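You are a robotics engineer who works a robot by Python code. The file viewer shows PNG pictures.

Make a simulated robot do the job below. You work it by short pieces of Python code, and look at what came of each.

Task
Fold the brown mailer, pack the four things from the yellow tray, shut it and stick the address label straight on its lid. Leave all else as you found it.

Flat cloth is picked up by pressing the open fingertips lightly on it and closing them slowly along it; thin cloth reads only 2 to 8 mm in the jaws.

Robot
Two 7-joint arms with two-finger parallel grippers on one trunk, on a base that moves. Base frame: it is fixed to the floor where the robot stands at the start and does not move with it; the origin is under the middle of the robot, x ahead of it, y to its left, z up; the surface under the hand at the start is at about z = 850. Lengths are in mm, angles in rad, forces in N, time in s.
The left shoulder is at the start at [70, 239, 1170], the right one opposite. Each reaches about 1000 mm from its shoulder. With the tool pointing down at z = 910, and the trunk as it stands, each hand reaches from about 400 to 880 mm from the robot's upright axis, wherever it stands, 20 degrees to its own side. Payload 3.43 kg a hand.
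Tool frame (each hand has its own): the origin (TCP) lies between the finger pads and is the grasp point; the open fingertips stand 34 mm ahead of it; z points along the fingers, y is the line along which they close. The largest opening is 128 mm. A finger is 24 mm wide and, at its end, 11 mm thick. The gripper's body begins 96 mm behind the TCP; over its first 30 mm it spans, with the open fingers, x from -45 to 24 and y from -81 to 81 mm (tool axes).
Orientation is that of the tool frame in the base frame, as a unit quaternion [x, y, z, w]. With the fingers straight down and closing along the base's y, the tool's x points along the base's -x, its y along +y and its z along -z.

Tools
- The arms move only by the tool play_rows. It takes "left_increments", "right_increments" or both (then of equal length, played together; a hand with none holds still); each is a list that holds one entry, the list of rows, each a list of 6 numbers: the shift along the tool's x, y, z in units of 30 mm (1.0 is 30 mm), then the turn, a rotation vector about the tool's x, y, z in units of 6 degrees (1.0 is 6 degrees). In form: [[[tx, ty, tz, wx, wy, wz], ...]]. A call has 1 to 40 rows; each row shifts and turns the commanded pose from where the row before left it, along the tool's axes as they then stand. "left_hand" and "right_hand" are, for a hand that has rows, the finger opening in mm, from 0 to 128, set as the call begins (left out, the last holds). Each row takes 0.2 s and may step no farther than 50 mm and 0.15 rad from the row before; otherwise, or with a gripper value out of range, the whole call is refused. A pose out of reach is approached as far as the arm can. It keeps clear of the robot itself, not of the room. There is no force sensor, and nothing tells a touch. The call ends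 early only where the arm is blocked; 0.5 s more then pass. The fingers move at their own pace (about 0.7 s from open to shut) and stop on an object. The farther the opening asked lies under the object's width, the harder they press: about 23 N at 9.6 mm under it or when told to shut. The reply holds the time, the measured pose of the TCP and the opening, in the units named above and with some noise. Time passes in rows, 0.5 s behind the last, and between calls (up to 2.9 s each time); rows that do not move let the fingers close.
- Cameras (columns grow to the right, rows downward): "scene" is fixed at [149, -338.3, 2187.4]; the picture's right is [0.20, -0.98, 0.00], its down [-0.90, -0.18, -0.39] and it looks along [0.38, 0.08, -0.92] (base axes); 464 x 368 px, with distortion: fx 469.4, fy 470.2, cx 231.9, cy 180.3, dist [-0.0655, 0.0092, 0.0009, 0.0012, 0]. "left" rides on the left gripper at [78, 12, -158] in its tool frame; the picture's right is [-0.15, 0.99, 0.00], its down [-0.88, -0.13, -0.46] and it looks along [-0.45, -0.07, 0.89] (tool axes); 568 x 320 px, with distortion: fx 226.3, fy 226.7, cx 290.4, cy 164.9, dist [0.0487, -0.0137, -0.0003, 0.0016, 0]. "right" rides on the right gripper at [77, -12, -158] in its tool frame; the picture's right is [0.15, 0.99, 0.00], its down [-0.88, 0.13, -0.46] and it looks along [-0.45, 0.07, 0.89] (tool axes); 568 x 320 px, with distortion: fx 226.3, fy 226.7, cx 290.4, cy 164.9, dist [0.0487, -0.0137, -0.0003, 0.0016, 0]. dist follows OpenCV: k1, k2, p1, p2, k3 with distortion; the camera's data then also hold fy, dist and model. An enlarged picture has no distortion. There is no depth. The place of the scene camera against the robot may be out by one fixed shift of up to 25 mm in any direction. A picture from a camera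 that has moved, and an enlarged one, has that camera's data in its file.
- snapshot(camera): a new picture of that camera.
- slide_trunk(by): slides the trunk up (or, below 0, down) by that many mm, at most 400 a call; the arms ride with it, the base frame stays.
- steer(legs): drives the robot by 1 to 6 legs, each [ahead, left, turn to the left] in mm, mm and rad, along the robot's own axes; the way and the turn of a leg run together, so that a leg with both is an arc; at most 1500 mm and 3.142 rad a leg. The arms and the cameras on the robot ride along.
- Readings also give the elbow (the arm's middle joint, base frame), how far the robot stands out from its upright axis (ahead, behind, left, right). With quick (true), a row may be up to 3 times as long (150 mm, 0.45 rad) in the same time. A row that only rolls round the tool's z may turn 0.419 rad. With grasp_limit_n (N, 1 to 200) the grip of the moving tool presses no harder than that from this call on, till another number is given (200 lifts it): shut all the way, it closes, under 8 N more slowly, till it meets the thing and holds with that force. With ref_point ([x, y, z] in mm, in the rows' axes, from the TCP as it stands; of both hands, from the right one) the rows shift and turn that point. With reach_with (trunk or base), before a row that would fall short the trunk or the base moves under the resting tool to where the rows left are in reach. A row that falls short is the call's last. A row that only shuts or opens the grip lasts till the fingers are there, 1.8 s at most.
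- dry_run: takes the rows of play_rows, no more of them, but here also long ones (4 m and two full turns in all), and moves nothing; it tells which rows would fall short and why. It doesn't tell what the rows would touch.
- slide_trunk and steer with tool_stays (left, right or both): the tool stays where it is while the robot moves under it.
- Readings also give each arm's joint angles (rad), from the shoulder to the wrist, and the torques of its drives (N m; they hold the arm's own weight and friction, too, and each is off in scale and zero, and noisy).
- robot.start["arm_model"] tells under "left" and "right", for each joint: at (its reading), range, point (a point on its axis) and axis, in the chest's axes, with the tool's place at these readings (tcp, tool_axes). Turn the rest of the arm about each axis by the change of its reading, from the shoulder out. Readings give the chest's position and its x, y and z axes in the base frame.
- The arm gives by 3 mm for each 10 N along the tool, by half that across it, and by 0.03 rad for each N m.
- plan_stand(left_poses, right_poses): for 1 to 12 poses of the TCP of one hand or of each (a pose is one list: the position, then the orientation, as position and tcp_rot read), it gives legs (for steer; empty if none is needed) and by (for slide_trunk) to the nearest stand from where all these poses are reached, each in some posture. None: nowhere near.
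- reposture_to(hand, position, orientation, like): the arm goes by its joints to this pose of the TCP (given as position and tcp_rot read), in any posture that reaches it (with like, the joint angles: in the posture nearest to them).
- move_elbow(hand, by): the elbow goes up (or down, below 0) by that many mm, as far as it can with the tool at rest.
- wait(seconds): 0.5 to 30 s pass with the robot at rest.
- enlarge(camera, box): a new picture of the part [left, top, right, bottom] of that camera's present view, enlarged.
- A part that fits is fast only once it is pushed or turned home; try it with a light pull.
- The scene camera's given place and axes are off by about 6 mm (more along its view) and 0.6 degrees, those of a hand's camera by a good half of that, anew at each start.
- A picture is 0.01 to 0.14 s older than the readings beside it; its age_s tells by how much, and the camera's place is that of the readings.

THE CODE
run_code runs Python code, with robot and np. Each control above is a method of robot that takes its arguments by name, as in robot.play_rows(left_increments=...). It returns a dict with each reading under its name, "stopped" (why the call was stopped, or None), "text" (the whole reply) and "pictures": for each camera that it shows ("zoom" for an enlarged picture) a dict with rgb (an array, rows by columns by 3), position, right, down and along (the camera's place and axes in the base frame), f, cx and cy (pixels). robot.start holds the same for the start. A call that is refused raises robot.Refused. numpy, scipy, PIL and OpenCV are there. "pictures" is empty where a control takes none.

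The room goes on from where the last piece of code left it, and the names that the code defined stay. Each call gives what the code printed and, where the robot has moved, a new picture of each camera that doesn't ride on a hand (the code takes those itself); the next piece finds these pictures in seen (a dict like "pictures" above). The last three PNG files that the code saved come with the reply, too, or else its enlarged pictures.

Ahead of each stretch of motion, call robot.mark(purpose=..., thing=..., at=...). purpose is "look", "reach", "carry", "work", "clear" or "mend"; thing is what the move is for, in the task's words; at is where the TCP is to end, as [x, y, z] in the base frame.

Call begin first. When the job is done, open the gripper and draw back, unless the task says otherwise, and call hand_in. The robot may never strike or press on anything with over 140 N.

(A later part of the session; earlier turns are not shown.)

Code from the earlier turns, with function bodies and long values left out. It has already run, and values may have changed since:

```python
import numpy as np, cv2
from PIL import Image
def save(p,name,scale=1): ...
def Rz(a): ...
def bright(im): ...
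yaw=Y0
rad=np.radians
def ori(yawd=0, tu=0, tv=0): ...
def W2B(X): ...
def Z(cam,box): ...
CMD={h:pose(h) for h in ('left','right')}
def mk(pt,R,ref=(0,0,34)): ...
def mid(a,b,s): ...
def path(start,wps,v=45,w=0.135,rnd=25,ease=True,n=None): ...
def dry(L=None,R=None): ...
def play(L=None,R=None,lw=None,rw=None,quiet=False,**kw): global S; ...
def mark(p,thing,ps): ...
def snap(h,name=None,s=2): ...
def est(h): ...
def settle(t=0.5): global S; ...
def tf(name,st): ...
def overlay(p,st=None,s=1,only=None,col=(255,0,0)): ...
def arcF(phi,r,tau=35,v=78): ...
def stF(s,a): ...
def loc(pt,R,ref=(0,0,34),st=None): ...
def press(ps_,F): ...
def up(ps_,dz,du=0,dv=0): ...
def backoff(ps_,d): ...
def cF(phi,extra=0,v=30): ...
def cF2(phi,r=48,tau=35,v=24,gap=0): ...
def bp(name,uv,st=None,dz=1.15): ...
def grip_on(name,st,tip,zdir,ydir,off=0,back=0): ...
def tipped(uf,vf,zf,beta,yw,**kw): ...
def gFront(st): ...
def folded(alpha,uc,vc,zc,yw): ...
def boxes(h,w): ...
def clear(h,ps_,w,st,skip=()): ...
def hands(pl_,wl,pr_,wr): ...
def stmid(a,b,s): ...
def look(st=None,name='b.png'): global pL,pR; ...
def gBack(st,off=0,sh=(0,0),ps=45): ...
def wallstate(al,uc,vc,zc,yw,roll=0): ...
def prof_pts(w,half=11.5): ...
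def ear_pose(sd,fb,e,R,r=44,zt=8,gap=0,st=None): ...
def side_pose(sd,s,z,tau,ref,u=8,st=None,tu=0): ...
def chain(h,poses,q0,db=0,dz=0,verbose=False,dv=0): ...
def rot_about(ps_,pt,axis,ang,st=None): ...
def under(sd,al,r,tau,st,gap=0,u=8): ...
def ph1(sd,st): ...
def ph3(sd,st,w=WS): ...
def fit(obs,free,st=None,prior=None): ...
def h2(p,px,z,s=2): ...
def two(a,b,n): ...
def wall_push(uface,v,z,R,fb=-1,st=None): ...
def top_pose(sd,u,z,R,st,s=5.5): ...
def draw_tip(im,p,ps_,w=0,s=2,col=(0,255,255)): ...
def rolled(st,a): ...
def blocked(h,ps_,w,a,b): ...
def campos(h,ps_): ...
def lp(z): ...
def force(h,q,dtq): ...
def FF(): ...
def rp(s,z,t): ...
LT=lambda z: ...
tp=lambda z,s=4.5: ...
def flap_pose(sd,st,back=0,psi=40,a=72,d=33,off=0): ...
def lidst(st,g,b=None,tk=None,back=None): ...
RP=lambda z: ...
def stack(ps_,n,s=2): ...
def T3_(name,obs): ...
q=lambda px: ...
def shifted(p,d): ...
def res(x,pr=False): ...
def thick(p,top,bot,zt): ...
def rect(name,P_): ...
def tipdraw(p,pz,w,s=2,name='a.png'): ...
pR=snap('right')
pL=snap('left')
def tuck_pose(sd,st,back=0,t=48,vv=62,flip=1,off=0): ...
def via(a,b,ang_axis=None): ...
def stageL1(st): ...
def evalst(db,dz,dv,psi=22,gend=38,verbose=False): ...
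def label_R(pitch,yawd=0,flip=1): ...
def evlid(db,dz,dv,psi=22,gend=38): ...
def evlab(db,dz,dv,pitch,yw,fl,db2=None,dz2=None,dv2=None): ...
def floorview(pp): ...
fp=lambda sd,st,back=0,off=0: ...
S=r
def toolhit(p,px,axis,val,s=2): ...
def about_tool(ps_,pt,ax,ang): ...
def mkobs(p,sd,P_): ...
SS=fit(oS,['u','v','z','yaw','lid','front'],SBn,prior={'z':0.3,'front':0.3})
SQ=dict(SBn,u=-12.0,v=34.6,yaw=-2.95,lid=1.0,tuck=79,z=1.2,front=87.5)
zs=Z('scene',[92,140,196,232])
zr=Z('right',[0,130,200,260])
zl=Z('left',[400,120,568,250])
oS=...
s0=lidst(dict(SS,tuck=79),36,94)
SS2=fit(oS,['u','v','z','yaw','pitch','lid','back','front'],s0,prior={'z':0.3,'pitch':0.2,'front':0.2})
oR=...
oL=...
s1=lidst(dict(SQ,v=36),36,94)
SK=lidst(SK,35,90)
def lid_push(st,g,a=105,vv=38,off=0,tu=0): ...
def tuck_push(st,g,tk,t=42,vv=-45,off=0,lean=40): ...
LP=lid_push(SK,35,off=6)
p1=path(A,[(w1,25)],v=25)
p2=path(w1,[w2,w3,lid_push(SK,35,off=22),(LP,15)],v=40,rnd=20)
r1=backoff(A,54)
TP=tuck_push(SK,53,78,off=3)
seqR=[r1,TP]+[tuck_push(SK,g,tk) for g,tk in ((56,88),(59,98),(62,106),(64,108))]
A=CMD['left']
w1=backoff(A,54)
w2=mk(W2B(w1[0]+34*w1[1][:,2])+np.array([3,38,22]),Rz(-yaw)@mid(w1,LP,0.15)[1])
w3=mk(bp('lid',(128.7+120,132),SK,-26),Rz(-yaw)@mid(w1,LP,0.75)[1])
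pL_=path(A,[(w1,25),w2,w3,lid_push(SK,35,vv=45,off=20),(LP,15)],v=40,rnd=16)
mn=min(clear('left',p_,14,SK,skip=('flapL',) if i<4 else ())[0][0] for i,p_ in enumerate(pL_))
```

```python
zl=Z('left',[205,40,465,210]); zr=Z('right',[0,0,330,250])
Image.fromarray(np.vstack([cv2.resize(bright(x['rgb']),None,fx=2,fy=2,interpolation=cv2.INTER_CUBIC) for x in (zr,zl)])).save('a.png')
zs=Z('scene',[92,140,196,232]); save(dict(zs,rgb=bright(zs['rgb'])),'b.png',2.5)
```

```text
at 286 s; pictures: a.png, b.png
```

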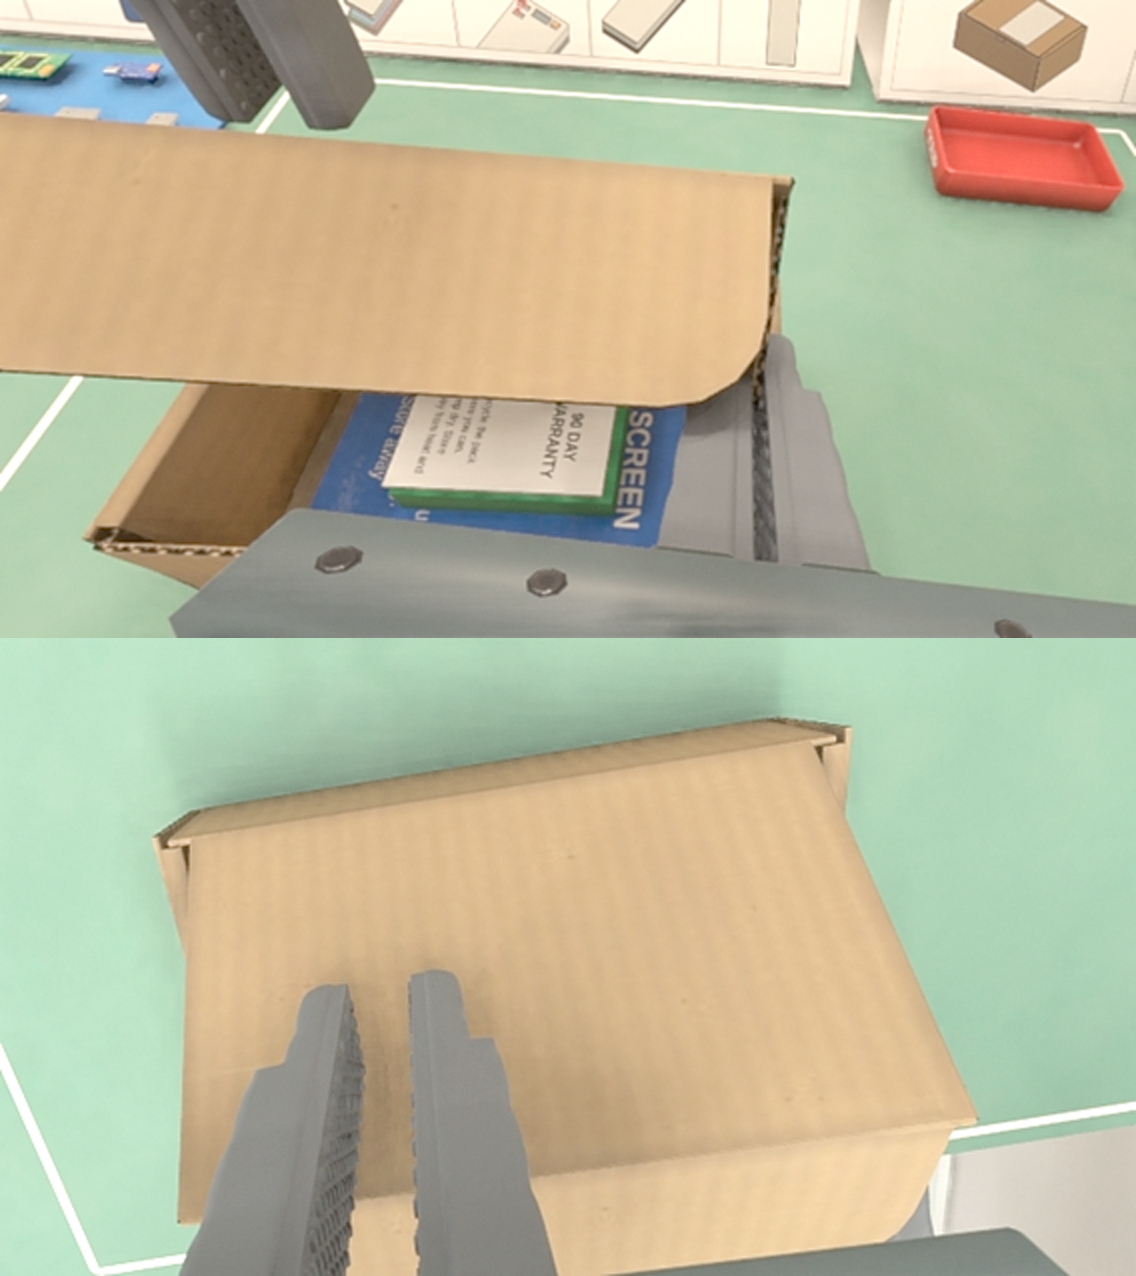

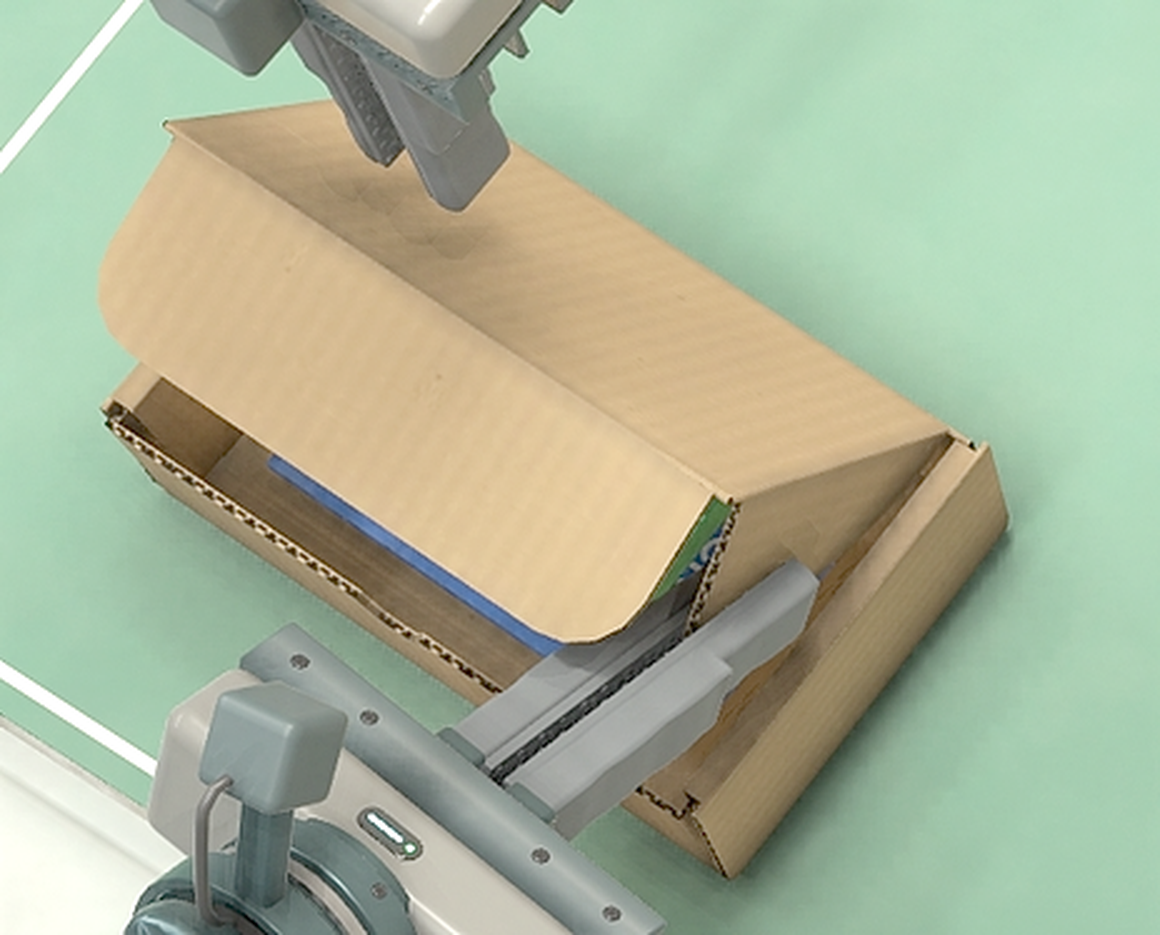

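```python
oL=[(zl,2,'outL',(67.4,170.7),(153,839-638),-1.2),(zl,2,'outR',(67.4,-170.7),(851,728-638),-1.2),(zl,2,'outL',(66,107.7),(194,809-638),-1.2),(zl,2,'outR',(66,-107.7),(776,716-638),-1.2),
(zl,2,'lid',(258,96.7),(178,1222-638),0),(zl,2,'lid',(258,-96.7),(977,1119-638),0),(zl,2,'back',(128.7,104.7),(168,843-638),0),(zl,2,'back',(128.7,-104.7),(835,738-638),0)]
SKL=fit(oL,['u','v','z','yaw','lid','back'],SK,prior={'z':0.6})
oR=[(zr,2,'front',(-128.5,104.7),(96,546),0),(zr,2,'outL',(-67.4,170.7),(83,537),-1.2),(zr,2,'lid',(258,-96.7),(793,182),0),(zr,2,'stripL',(-63.3,177),(119,526),-1.2)]
SKR=fit(oR,['u','v','yaw','lid'],dict(SKL),prior={'yaw':1})
oS=[(zs,2.5,'outR',(67.4,-170.7),(991,448),-1.2),(zs,2.5,'outR',(66,-107.7),(1010,529),-1.2),(zs,2.5,'outR',(-66,-107.7),(731,879),-1.2),(zs,2.5,'outR',(-67.4,-170.7),(698,811),-1.2),
(zs,2.5,'front',(-128.5,104.7),(110,420),0),(zs,2.5,'lid',(258,96.7),(167,125),0),(zs,2.5,'lid',(258,-96.7),(731,501),0),(zs,2.5,'lid',(128.7,-96.7),(948,432),-1.2),(zs,2.5,'front',(-128.5,-104.7),(686,814),0)]
SS3=fit(oS,['u','v','z','yaw','lid','back','front'],dict(SS2,pitch=0),prior={'z':0.3,'front':0.2})
for s_ in (SKL,SKR,SS3): print('gamma',round(s_['back']+s_['lid']-90,1))
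```

```text
{'u': -10.0, 'v': 38.3, 'z': 0.6, 'yaw': -2.3, 'lid': 34.1, 'back': 91.3} res mm [-0.4 -0.8  0.5 -0.9  0.7  0.7 -1.4  1.  -0.2  0.1  0.2  0.3 -0.2  0.1
  0.7 -0.2]
{'u': -10.4, 'v': 35.4, 'yaw': -2.3, 'lid': 34.9} res mm [ 0.6 -0.3  0.8  0.6  0.1  0.  -1.5 -0.3]
{'u': -16.5, 'v': 17.7, 'z': 11.7, 'yaw': -1.9, 'lid': 32.7, 'back': 93.0, 'front': 86.6} res mm [-0.5 -0.6 -1.2  0.1  1.  -0.6  0.3  0.9  0.5 -0.1  0.8  0.3  0.2  0.2
 -0.1  0.3 -1.  -0.3]
gamma 35.3
gamma 36.2
gamma 35.6
at 286 s; pictures: none, as the robot has not moved
```

```python
KL=dict(SKL,u=-9.9,v=37.0,z=1.2,tuck=78); KR=dict(KL,u=-8.0,v=34.8)
LP=lid_push(KL,35.5,off=0.5)
A=CMD['right']; r1=backoff(A,56)
TP=tuck_push(KR,52,78,off=9)
r2=mk(np.array([-112,-48,140.]),Rz(-yaw)@mid(r1,TP,0.3)[1])
pR_=[A]+path(A,[(r1,25),r2,tuck_push(KR,52,78,off=30),(TP,12)],v=28,rnd=16)
n=len(pR_); gl=np.interp(np.arange(n),[0,5,6,n-3,n-2,n],[35.5,35.5,36.5,51,52,52])
pL_=[lid_push(KL,g) for g in gl]
cl=[clear('right',p_,14,lidst(KR,g,88),skip=('flapR',) if i<5 else ())[0] for i,(p_,g) in enumerate(zip(pR_,gl))]
print(n,gl.round(),cl); print(min(hands(a,14,b,14) for a,b in zip(pL_,pR_)))
if min(cl)[0]>2 and dry(L=pL_,R=pR_):
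    play(L=path(CMD['left'],[LP],v=8),quiet=True)
    mark('reach','mailer tuck flap',TP)
    play(L=pL_,R=pR_,rw=14)
    look(lidst(KL,52,88),'a.png')
```

```text
10 [36. 36. 36. 36. 36. 36. 36. 51. 52. 52.] [(2.8, 'shank-', 'tuck'), (2.8, 'shank-', 'tuck'), (2.8, 'shank-', 'tuck'), (5.6, 'tip-', 'tuck'), (7.8, 'tip-', 'tuck'), (25.5, 'tip-', 'tuck'), (25.3, 'tip-', 'tuck'), (22.7, 'tip+', 'tuck'), (13.2, 'tip+', 'tuck'), (8.8, 'tip+', 'tuck')]
(67.8, 'wrist', 'cam')
dry: right hand would fall short: row 6 (row 6: joint 4 at its end (1 is at the shoulder); short by 7.0 mm and 0.017 rad; another posture of the arm reaches the last pose; with reach_with the robot looks for a place from which the rows are in reach)
at 286 s; pictures: scene
```

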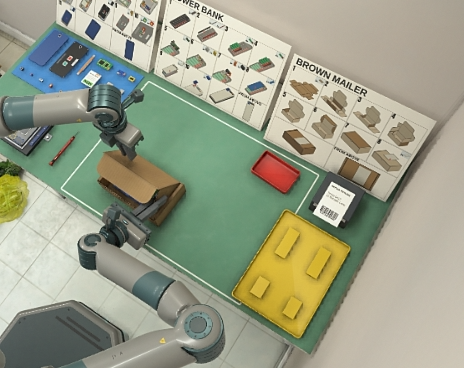

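```python
LEAN=28; VV=-58
tp=lambda st,g,tk,off=0,t=42: tuck_push(st,g,tk,t,VV,off,LEAN)
TP=tp(KR,52,78,9)
r1=backoff(A,52)
r2=mk(np.array([-82,-82,122.]),Rz(-yaw)@mid(r1,TP,0.45)[1]); r3=mk(np.array([-112,-50,128.]),Rz(-yaw)@mid(r1,TP,0.95)[1])
pR_=[A]+path(A,[(r1,25),r2,r3,(TP,10)],v=24,w=0.11,rnd=14)
n=len(pR_); gl=np.interp(np.arange(n),[0,n-7,n-6,n-2,n-1],[35.5,35.5,37,50.5,52])
pL_=[lid_push(KL,g) for g in gl]
cl=[clear('right',p_,14,lidst(KR,g,88),skip=('flapR',) if i<4 else ())[0] for i,(p_,g) in enumerate(zip(pR_,gl))]
print(n,gl.round(),cl); print(min(hands(a,14,b,14) for a,b in zip(pL_,pR_)))
fut=[tp(KR,g,tk) for g,tk in ((53,80),(56,88),(59,98),(62,106),(64,108))]
print(chain('right',pR_+fut,S['right_joint angles']))
ok=dry(R=pR_+fut)
```

```text
12 [36. 36. 36. 36. 36. 36. 37. 40. 44. 47. 50. 52.] [(2.8, 'shank-', 'tuck'), (2.8, 'shank-', 'tuck'), (2.8, 'shank-', 'tuck'), (6.8, 'tip-', 'tuck'), (13.8, 'tip-', 'tuck'), (19.2, 'tip-', 'tuck'), (17.2, 'tip-', 'tuck'), (15.5, 'tip-', 'tuck'), (11.4, 'tip-', 'tuck'), (8.8, 'tip-', 'tuck'), (9.0, 'tip+', 'tuck'), (8.7, 'tip+', 'tuck')]
(32.1, 'body', 'cam')
(0.0, 0.04, 225, -399, array([ 1.69151204,  0.6375937 , -1.75956941,  2.14102341, -2.0456212 ,
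        1.42357762,  1.61308498]))
dry: every row is in reach
at 286 s; pictures: scene
```

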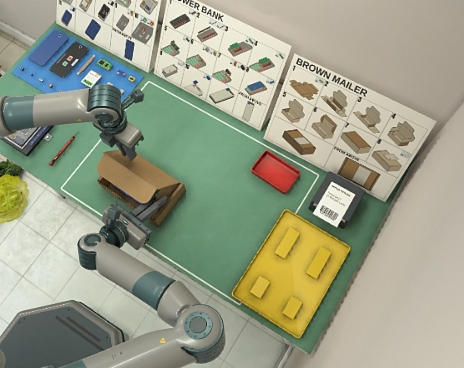

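```python
VL=64
lp=lambda st,g,off=0: lid_push(st,g,105,VL,off)
LP=lp(KL,35.5,0.5); pL_=[lp(KL,g) for g in gl]
print([hands(lp(KL,g),14,tp(KR,min(g,64),tk),14) for g,tk in ((53,80),(59,98),(64,108),(73,108))])
aL=path(CMD['left'],[lp(KL,35.5,7),(LP,6)],v=14,rnd=5)
if dry(L=aL+pL_) and dry(R=pR_):
    mark('reach','mailer lid',LP)
    play(L=aL,quiet=True)
    mark('work','mailer lid',pL_[-1])
    play(L=pL_,R=pR_,rw=14)
    look(lidst(KL,52,88),'a.png')
```

```text
[(31.3, 'body', 'cam'), (24.3, 'body', 'cam'), (22.1, 'body', 'cam'), (22.1, 'body', 'cam')]
dry: every row is in reach
dry: every row is in reach
left tip [-14.4 102.5 133.2] meas-cmd [-1.1  1.4  4. ] [-0.003 -0.007  0.007] w 13.4 q [1.714, 0.131, -1.566, 1.23, -1.454, 1.634, 1.065] tq [28.55, 0.25, 7.38, -1.77, 0.15, 0.24, 0.19] elbow [-204.  388.  377.]
right tip [-101.   -18.4  119.6] meas-cmd [-5.   1.1  0.8] [ 0.005 -0.004  0.002] w 13.4 q [1.714, 0.653, -1.616, 2.222, -1.951, 1.552, 1.621] tq [22.15, -0.08, 12.3, -0.95, -1.14, 0.45, 0.11] elbow [-268. -349.  368.]
t 290.1 stopped None chest z 1168.1
at 290 s; pictures: scene, a.png
```

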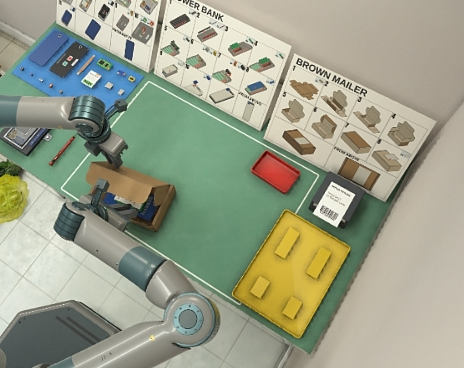

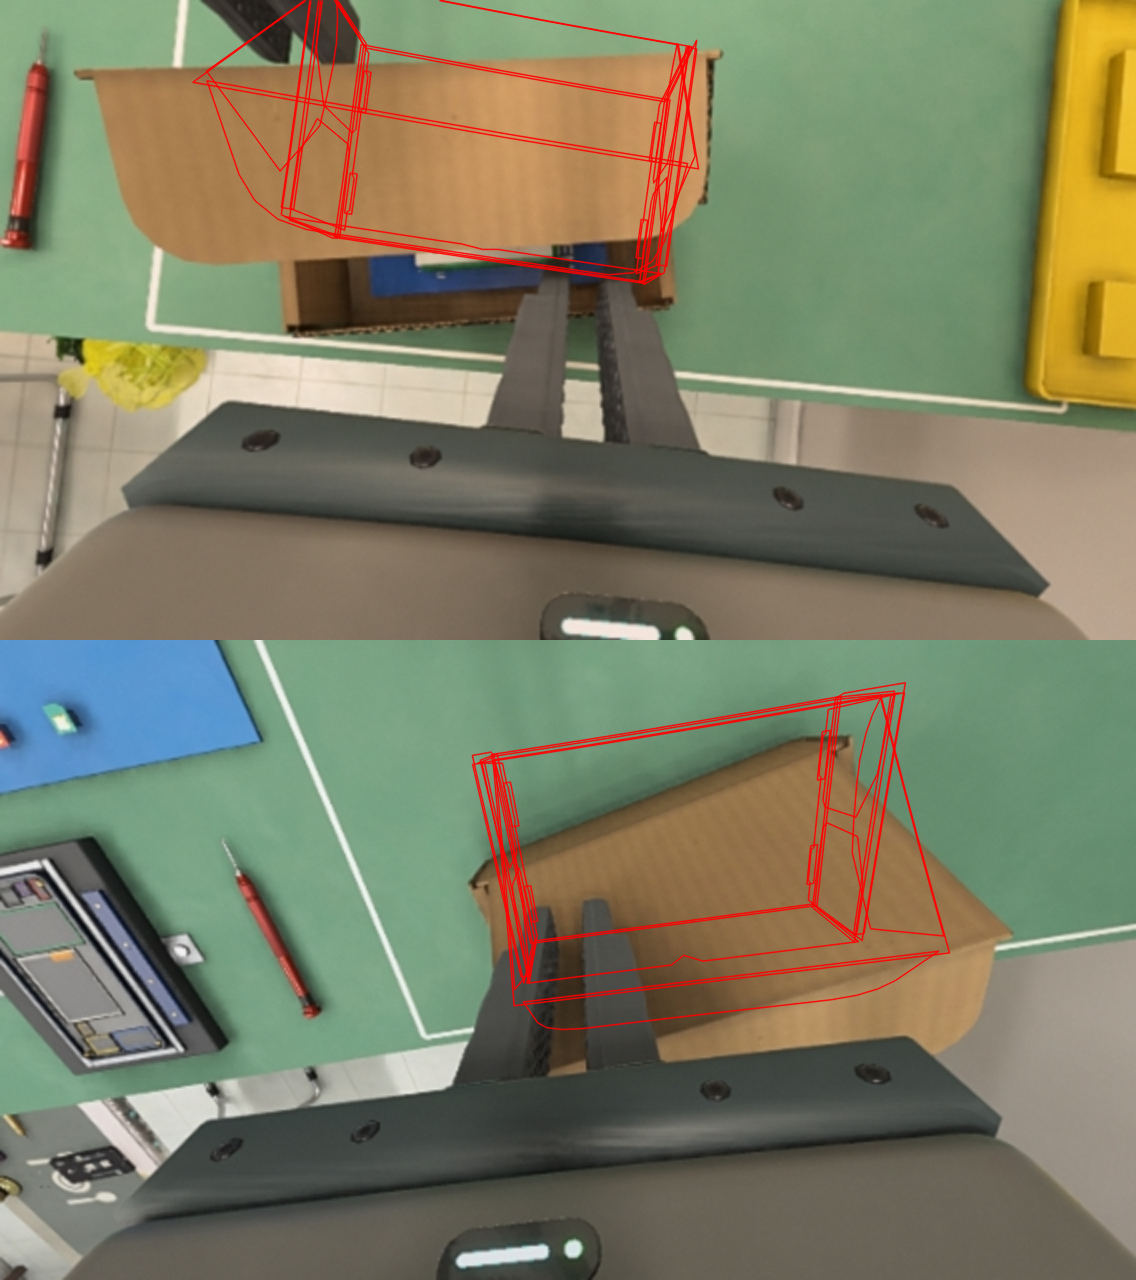

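```python
zl=Z('left',[220,35,520,225]); zr=Z('right',[25,10,375,185])
Image.fromarray(np.vstack([cv2.resize(bright(x['rgb']),None,fx=2,fy=2,interpolation=cv2.INTER_CUBIC) for x in (zr,zl)])).save('a.png')
zs=Z('scene',[80,150,184,242]); save(dict(zs,rgb=bright(zs['rgb'])),'b.png',2.5)
```

```text
at 290 s; pictures: a.png, b.png
```

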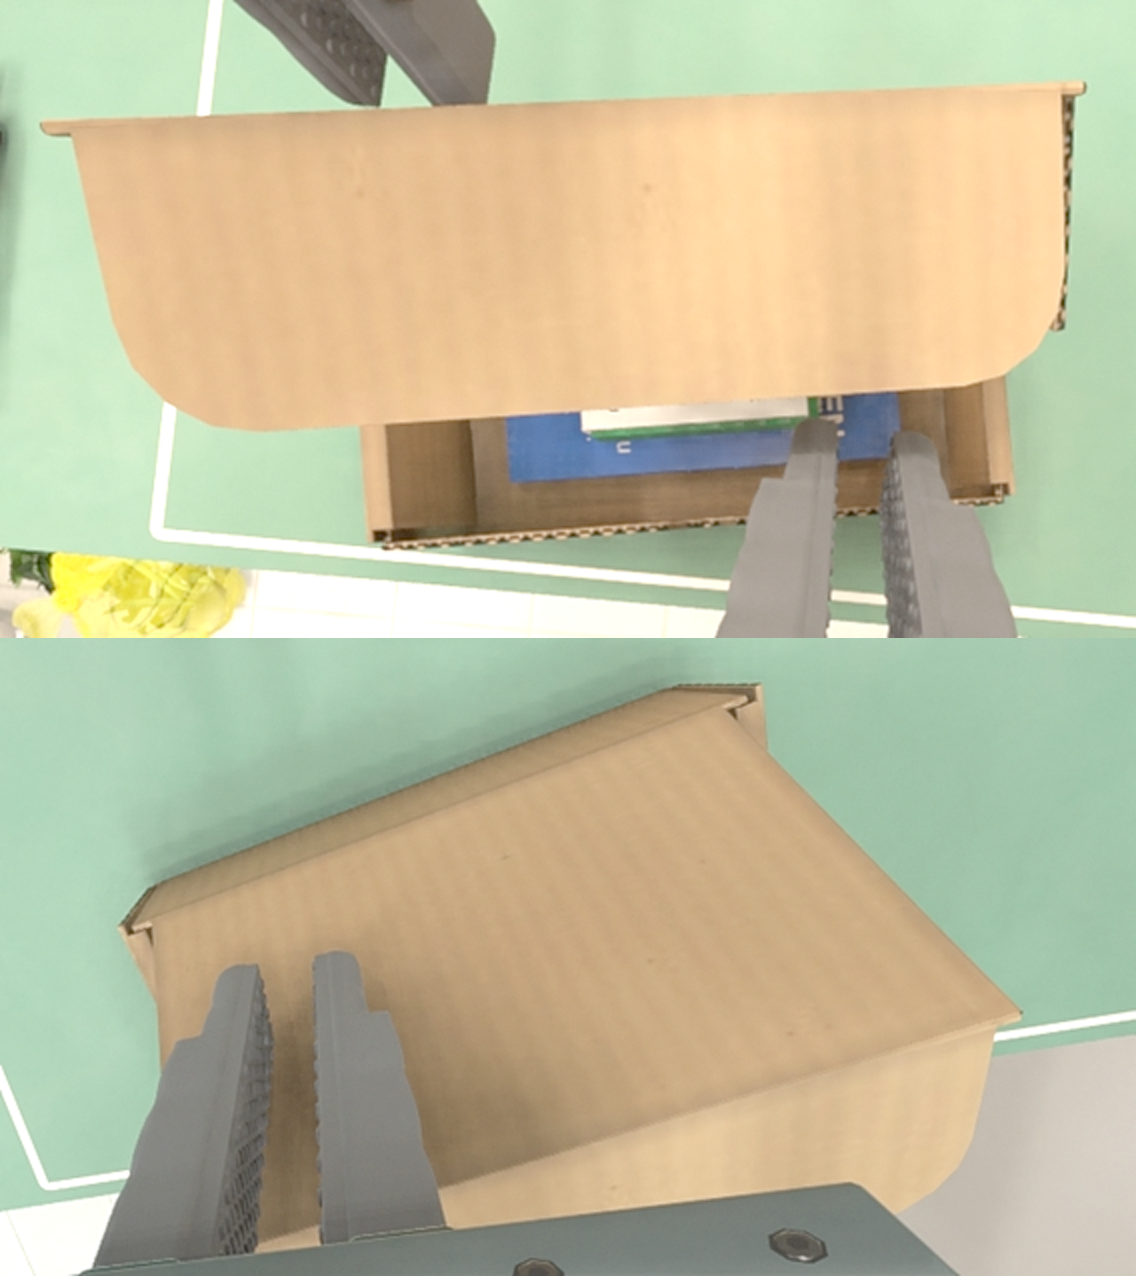

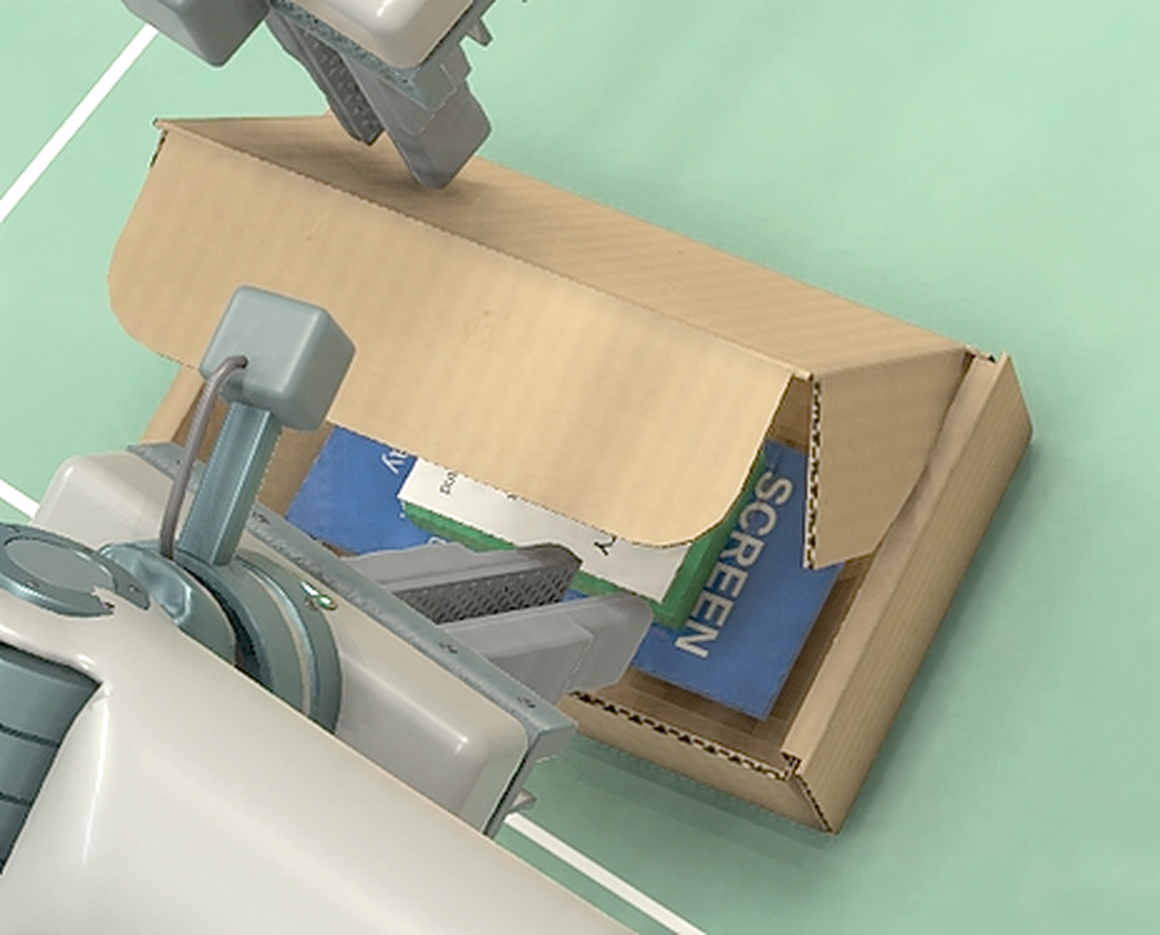

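```python
oL=[(zl,2,'outL',(67.4,170.7),(119,927-638),-1.2),(zl,2,'outR',(67.4,-170.7),(761,685-638),-1.2),(zl,2,'outL',(66,107.7),(151,887-638),-1.2),(zl,2,'outR',(66,-107.7),(680,684-638),-1.2),
(zl,2,'lid',(258,-96.7),(1021,1015-638),0),(zl,2,'back',(128.7,104.7),(134,929-638),0),(zl,2,'back',(128.7,-104.7),(747,698-638),0)]
s0=dict(KL,u=-45,v=45,yaw=10,lid=25)
ML=fit(oL,['u','v','z','yaw','lid','back','pitch'],s0,prior={'z':0.6,'pitch':0.3})
oR=[(zr,2,'front',(-128.5,104.7),(382,547),0),(zr,2,'front',(-128.5,-104.7),(1002,498),0),(zr,2,'outL',(-67.4,170.7),(368,541),-1.2),(zr,2,'outR',(-67.4,-170.7),(1014,493),-1.2),(zr,2,'lid',(258,-96.7),(1086,88),0),(zr,2,'lid',(258,96.7),(42,128),0),(zr,2,'flapR',(232,-150.3),(1060,329),0)]
MR=fit(oR,['u','v','z','yaw','lid','flapR'],dict(ML,flapR=82),prior={'z':0.6})
oS=[(zs,2.5,'outR',(67.4,-170.7),(1007,354),-1.2),(zs,2.5,'outR',(66,-107.7),(1033,430),-1.2),(zs,2.5,'outR',(-66,-107.7),(834,835),-1.2),(zs,2.5,'outR',(-67.4,-170.7),(800,770),-1.2),
(zs,2.5,'lid',(258,96.7),(155,122),0),(zs,2.5,'lid',(258,-96.7),(811,376),0),(zs,2.5,'lid',(128.7,-96.7),(966,349),-1.2),(zs,2.5,'front',(-128.5,-104.7),(787,774),0),(zs,2.5,'flapR',(232,-150.3),(812,568),0),(zs,2.5,'flapR',(186,-150.3),(872,551),0)]
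MS=fit(oS,['u','v','z','yaw','lid','back','flapR'],dict(ML,u=-52,v=25,z=10,flapR=82),prior={'z':0.3})
for s_ in (ML,MR,MS): print('gamma',round(s_['back']+s_['lid']-90,1))
Image.fromarray(overlay(zs,MS,2.5,only=['flapR','flapL','lid','stripR','inR','tuck'])).save('a.png')
zz=Z('scene',[146,178,176,210]); Image.fromarray(np.hstack([bright(zz['rgb']),overlay(dict(zz,rgb=bright(zz['rgb'])),MS,1,only=['flapR','stripR'])])).resize((1624,644),Image.LANCZOS).save('b.png')
```

```text
{'u': -50.4, 'v': 44.0, 'z': -0.4, 'yaw': 10.1, 'lid': 25.5, 'back': 91.0, 'pitch': -0.3} res mm [-0.1  0.   0.7 -0.5  0.5 -0.2 -2.2  0.8  0.6  0.4 -0.4  0.   0.8 -0.3]
{'u': -50.5, 'v': 43.1, 'z': 0.4, 'yaw': 10.0, 'lid': 26.2, 'flapR': 80.7} res mm [ 0.4 -0.5  0.2  0.4  0.2  0.1  0.1 -0.1 -0.6 -0.1 -0.2  0.   0.1  0.3]
{'u': -57.7, 'v': 24.7, 'z': 13.7, 'yaw': 10.5, 'lid': 24.3, 'back': 92.4, 'flapR': 79.5} res mm [-0.1 -0.2 -1.1  1.8  1.1 -1.4  0.4  0.3  0.8 -0.1  0.2  0.2 -0.6 -0.5
 -0.6 -0.5  0.5  0.2 -0.7  0.4]
gamma 26.4
gamma 27.2
gamma 26.7
at 290 s; pictures: a.png, b.png
```

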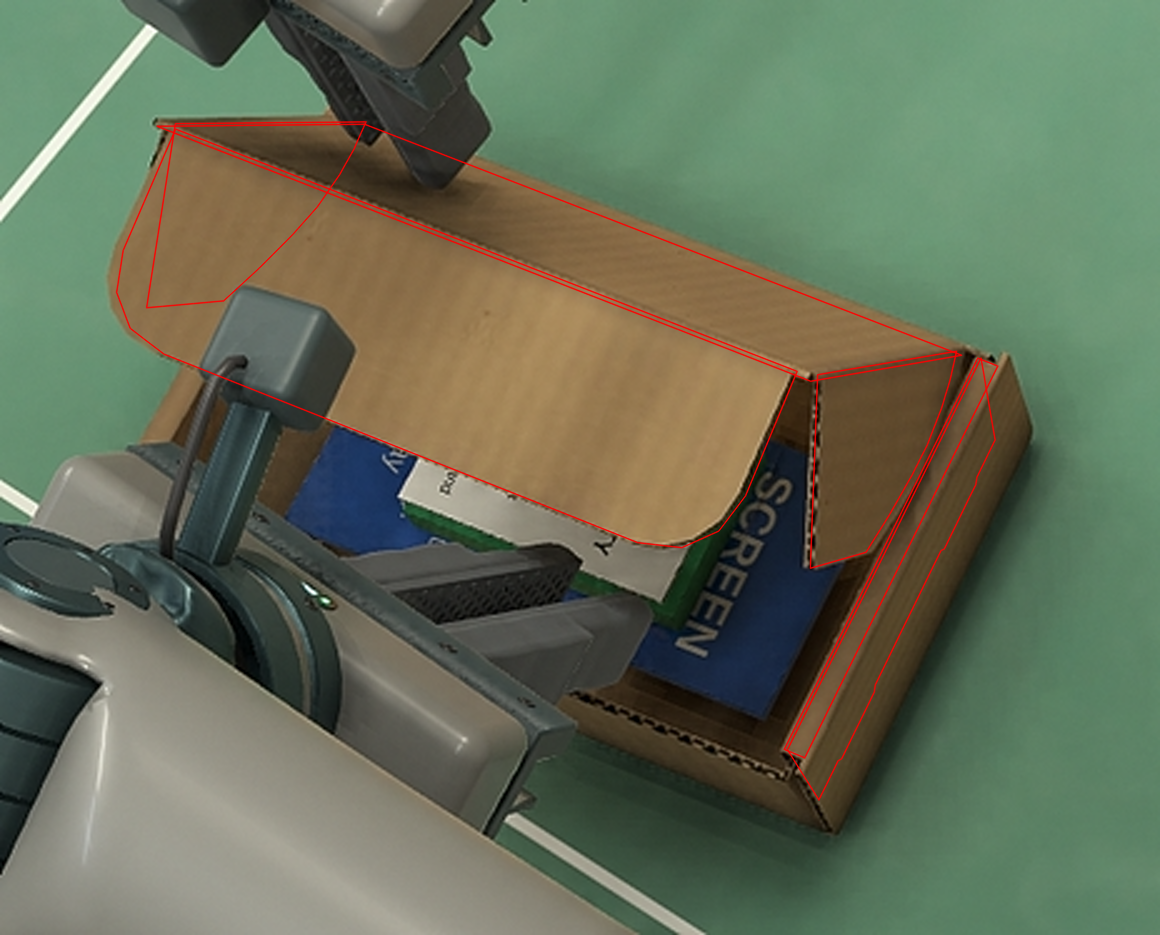

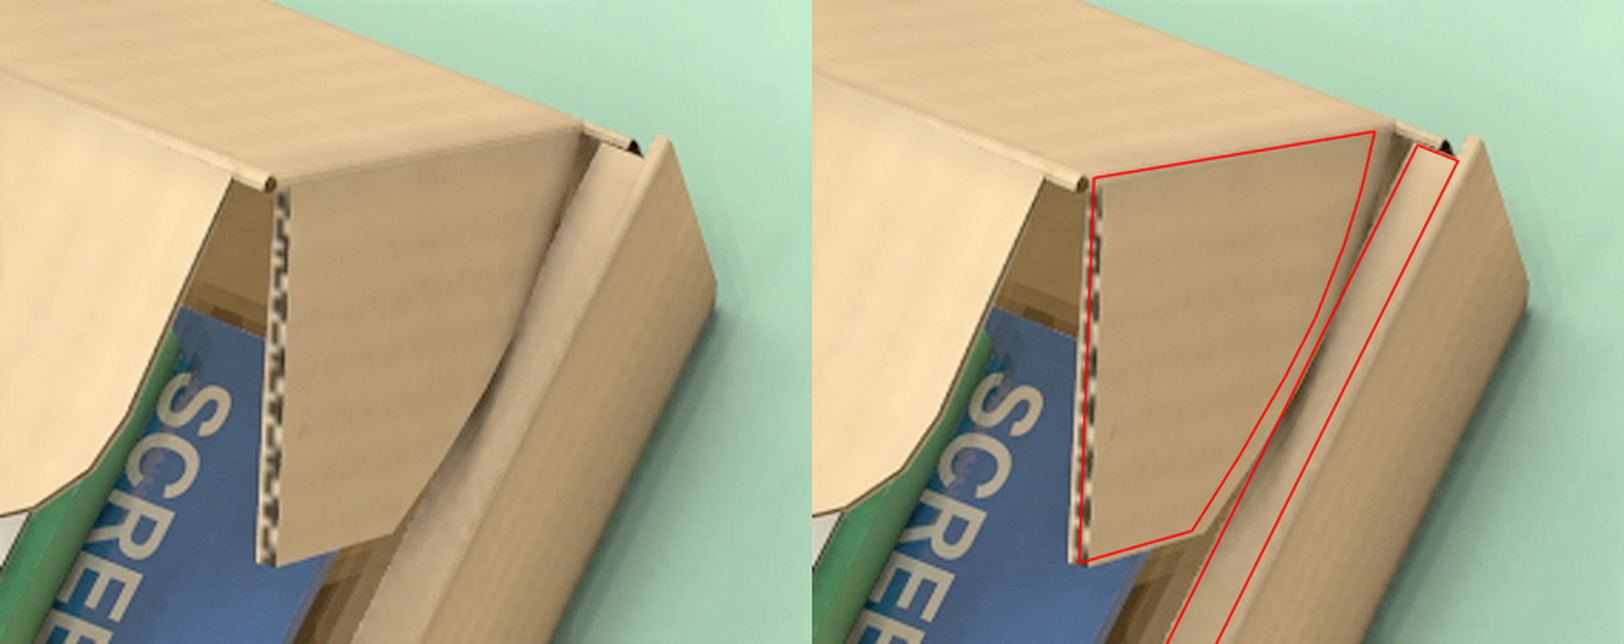

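```python
CR=dict(MR,u=-46.5,v=42.1,z=0.8,back=91.0,flapL=80,flapR=80,tuck=78,pitch=0); CR=lidst(CR,27)
def corner(st,g,vv=-50,off=0,lean=20,du=0):
    s=lidst(st,g); Rb=Rz(rad(st['yaw']))
    return mk(bp('lid',(258,vv),s,0)+np.array([0,0,1.2+off])+Rb@np.array([du,0,0]),Rb@ori(-180,0,-lean),(0,13.5,34.3))
A=CMD['right']; C0=corner(CR,27,off=5)
Rm=lambda s: Rz(-rad(CR['yaw']))@Rz(-yaw)@mid(A,C0,s)[1]
pR_=path(A,[loc((-72,-52,165),Rm(0.35),st=CR),loc((-45,-45,203),Rm(0.8),st=CR),corner(CR,27,off=16),(C0,12)],v=32,rnd=16)
print(len(pR_),[clear('right',p_,14,CR)[0] for p_ in pR_]); print([hands(CMD['left'],14,p_,14)[0] for p_ in pR_])
fut=[corner(CR,g) for g in range(27,92,6)]
print([hands(CMD['left'],14,p_,14)[0] for p_ in fut[:5]])
print(chain('right',pR_+fut,S['right_joint angles'])); ok=dry(R=pR_+fut)
```

```text
8 [(11.7, 'tip-', 'tuck'), (6.9, 'tip-', 'tuck'), (11.1, 'tip+', 'tuck'), (21.0, 'tip+', 'tuck'), (25.1, 'tip+', 'tuck'), (15.9, 'tip+', 'lid'), (8.3, 'tip+', 'tuck'), (3.9, 'tip+', 'lid')]
[44.0, 60.8, 55.6, 43.3, 30.2, 23.4, 21.3, 22.9]
[23.0, 17.4, 12.9, 10.6, 13.6]
(0.0, 0.34, 329, -376, array([ 1.60624232,  0.72143021, -1.5897553 ,  1.77743643, -1.31799523,
        1.30178121,  0.85627401]))
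dry: every row is in reach
at 290 s; pictures: scene
```

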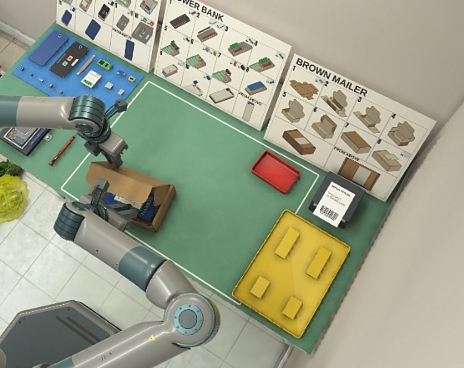

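```python
VC=-58
cn=lambda st,g,off=0,du=0: corner(st,g,VC,off,20,du)
C0=cn(CR,27,5)
pR_=path(A,[loc((-74,-56,165),Rm(0.35),st=CR),loc((-45,-52,203),Rm(0.8),st=CR),cn(CR,27,16),(C0,12)],v=32,rnd=16)
mark('mend','mailer lid',cn(CR,52))
play(R=pR_)
look(CR,'a.png')
z1=Z('left',[380,120,540,230]); save(dict(z1,rgb=bright(z1['rgb'])),'b.png',2)
```

```text
left tip [-14.7 101.1 131.5] meas-cmd [-1.4 -0.1  2.3] [ 0.001 -0.004  0.007] w 13.4 q [1.712, 0.133, -1.567, 1.236, -1.454, 1.634, 1.068] tq [30.77, -0.17, 7.69, -2.9, 0.06, 0.11, 0.13] elbow [-202.  387.  380.]
right tip [-35.4   0.4 191. ] meas-cmd [-2.9  1.8  1.2] [ 0.003 -0.004  0.003] w 13.4 q [1.684, 0.592, -1.401, 1.477, -1.243, 1.564, 0.759] tq [26.15, 0.1, 14.44, 0.02, -0.02, -0.13, 0.09] elbow [-254. -326.  366.]
t 292.0 stopped None chest z 1168.1
at 292 s; pictures: scene, a.png, b.png
```

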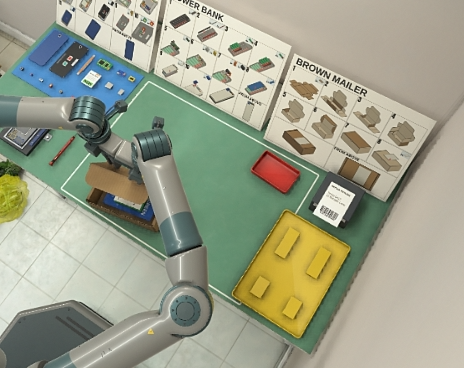

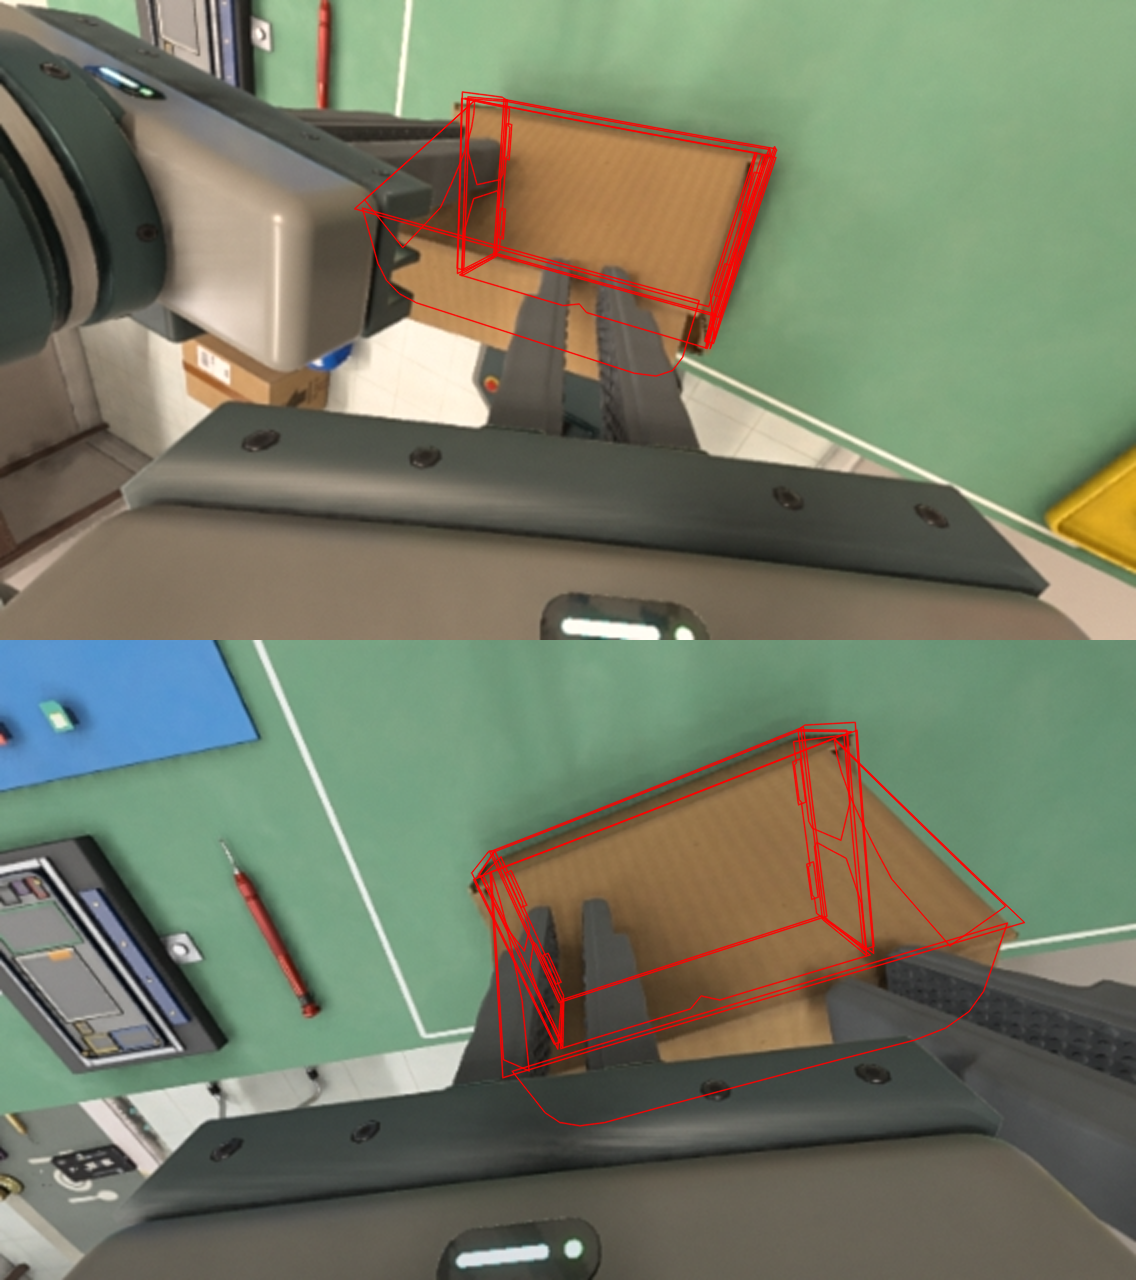

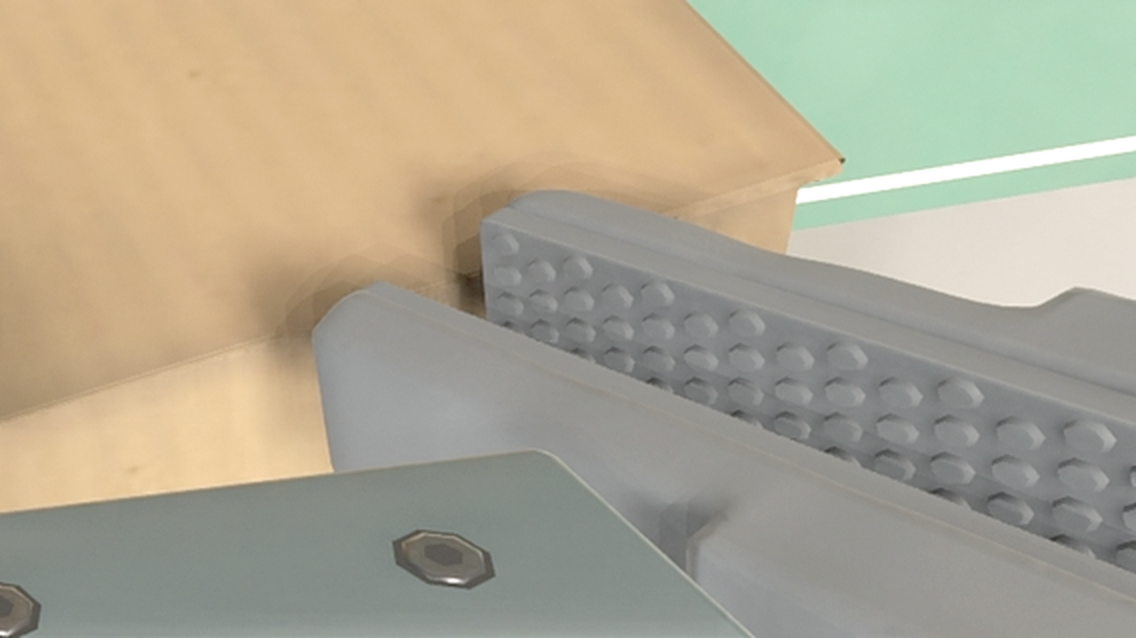

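```python
seq=[cn(CR,27,2),cn(CR,27,-0.5)]+[cn(CR,g,-1) for g in (28.5,31,33.5,35.8,37)]
play(R=seq)
look(lidst(dict(CR,u=-49.5,v=43.5),37,85),'a.png')
zs=Z('scene',[80,150,184,242]); save(dict(zs,rgb=bright(zs['rgb'])),'b.png',2.5)
```

```text
left tip [-15.3 101.8 131.1] meas-cmd [-2.   0.6  1.9] [ 0.003 -0.004  0.005] w 13.4 q [1.714, 0.129, -1.567, 1.23, -1.452, 1.637, 1.063] tq [31.58, -0.07, 9.03, -2.92, -0.24, 0.04, 0.06] elbow [-204.  386.  377.]
right tip [-56.1  -4.5 177.9] meas-cmd [-5.   0.2  6. ] [ 0.004 -0.007  0.001] w 13.0 q [1.681, 0.637, -1.422, 1.571, -1.241, 1.525, 0.798] tq [20.42, -0.55, 9.06, -1.29, -1.23, 0.02, 0.1] elbow [-267. -348.  359.]
t 293.8 stopped None chest z 1165.5
at 294 s; pictures: scene, a.png, b.png
```

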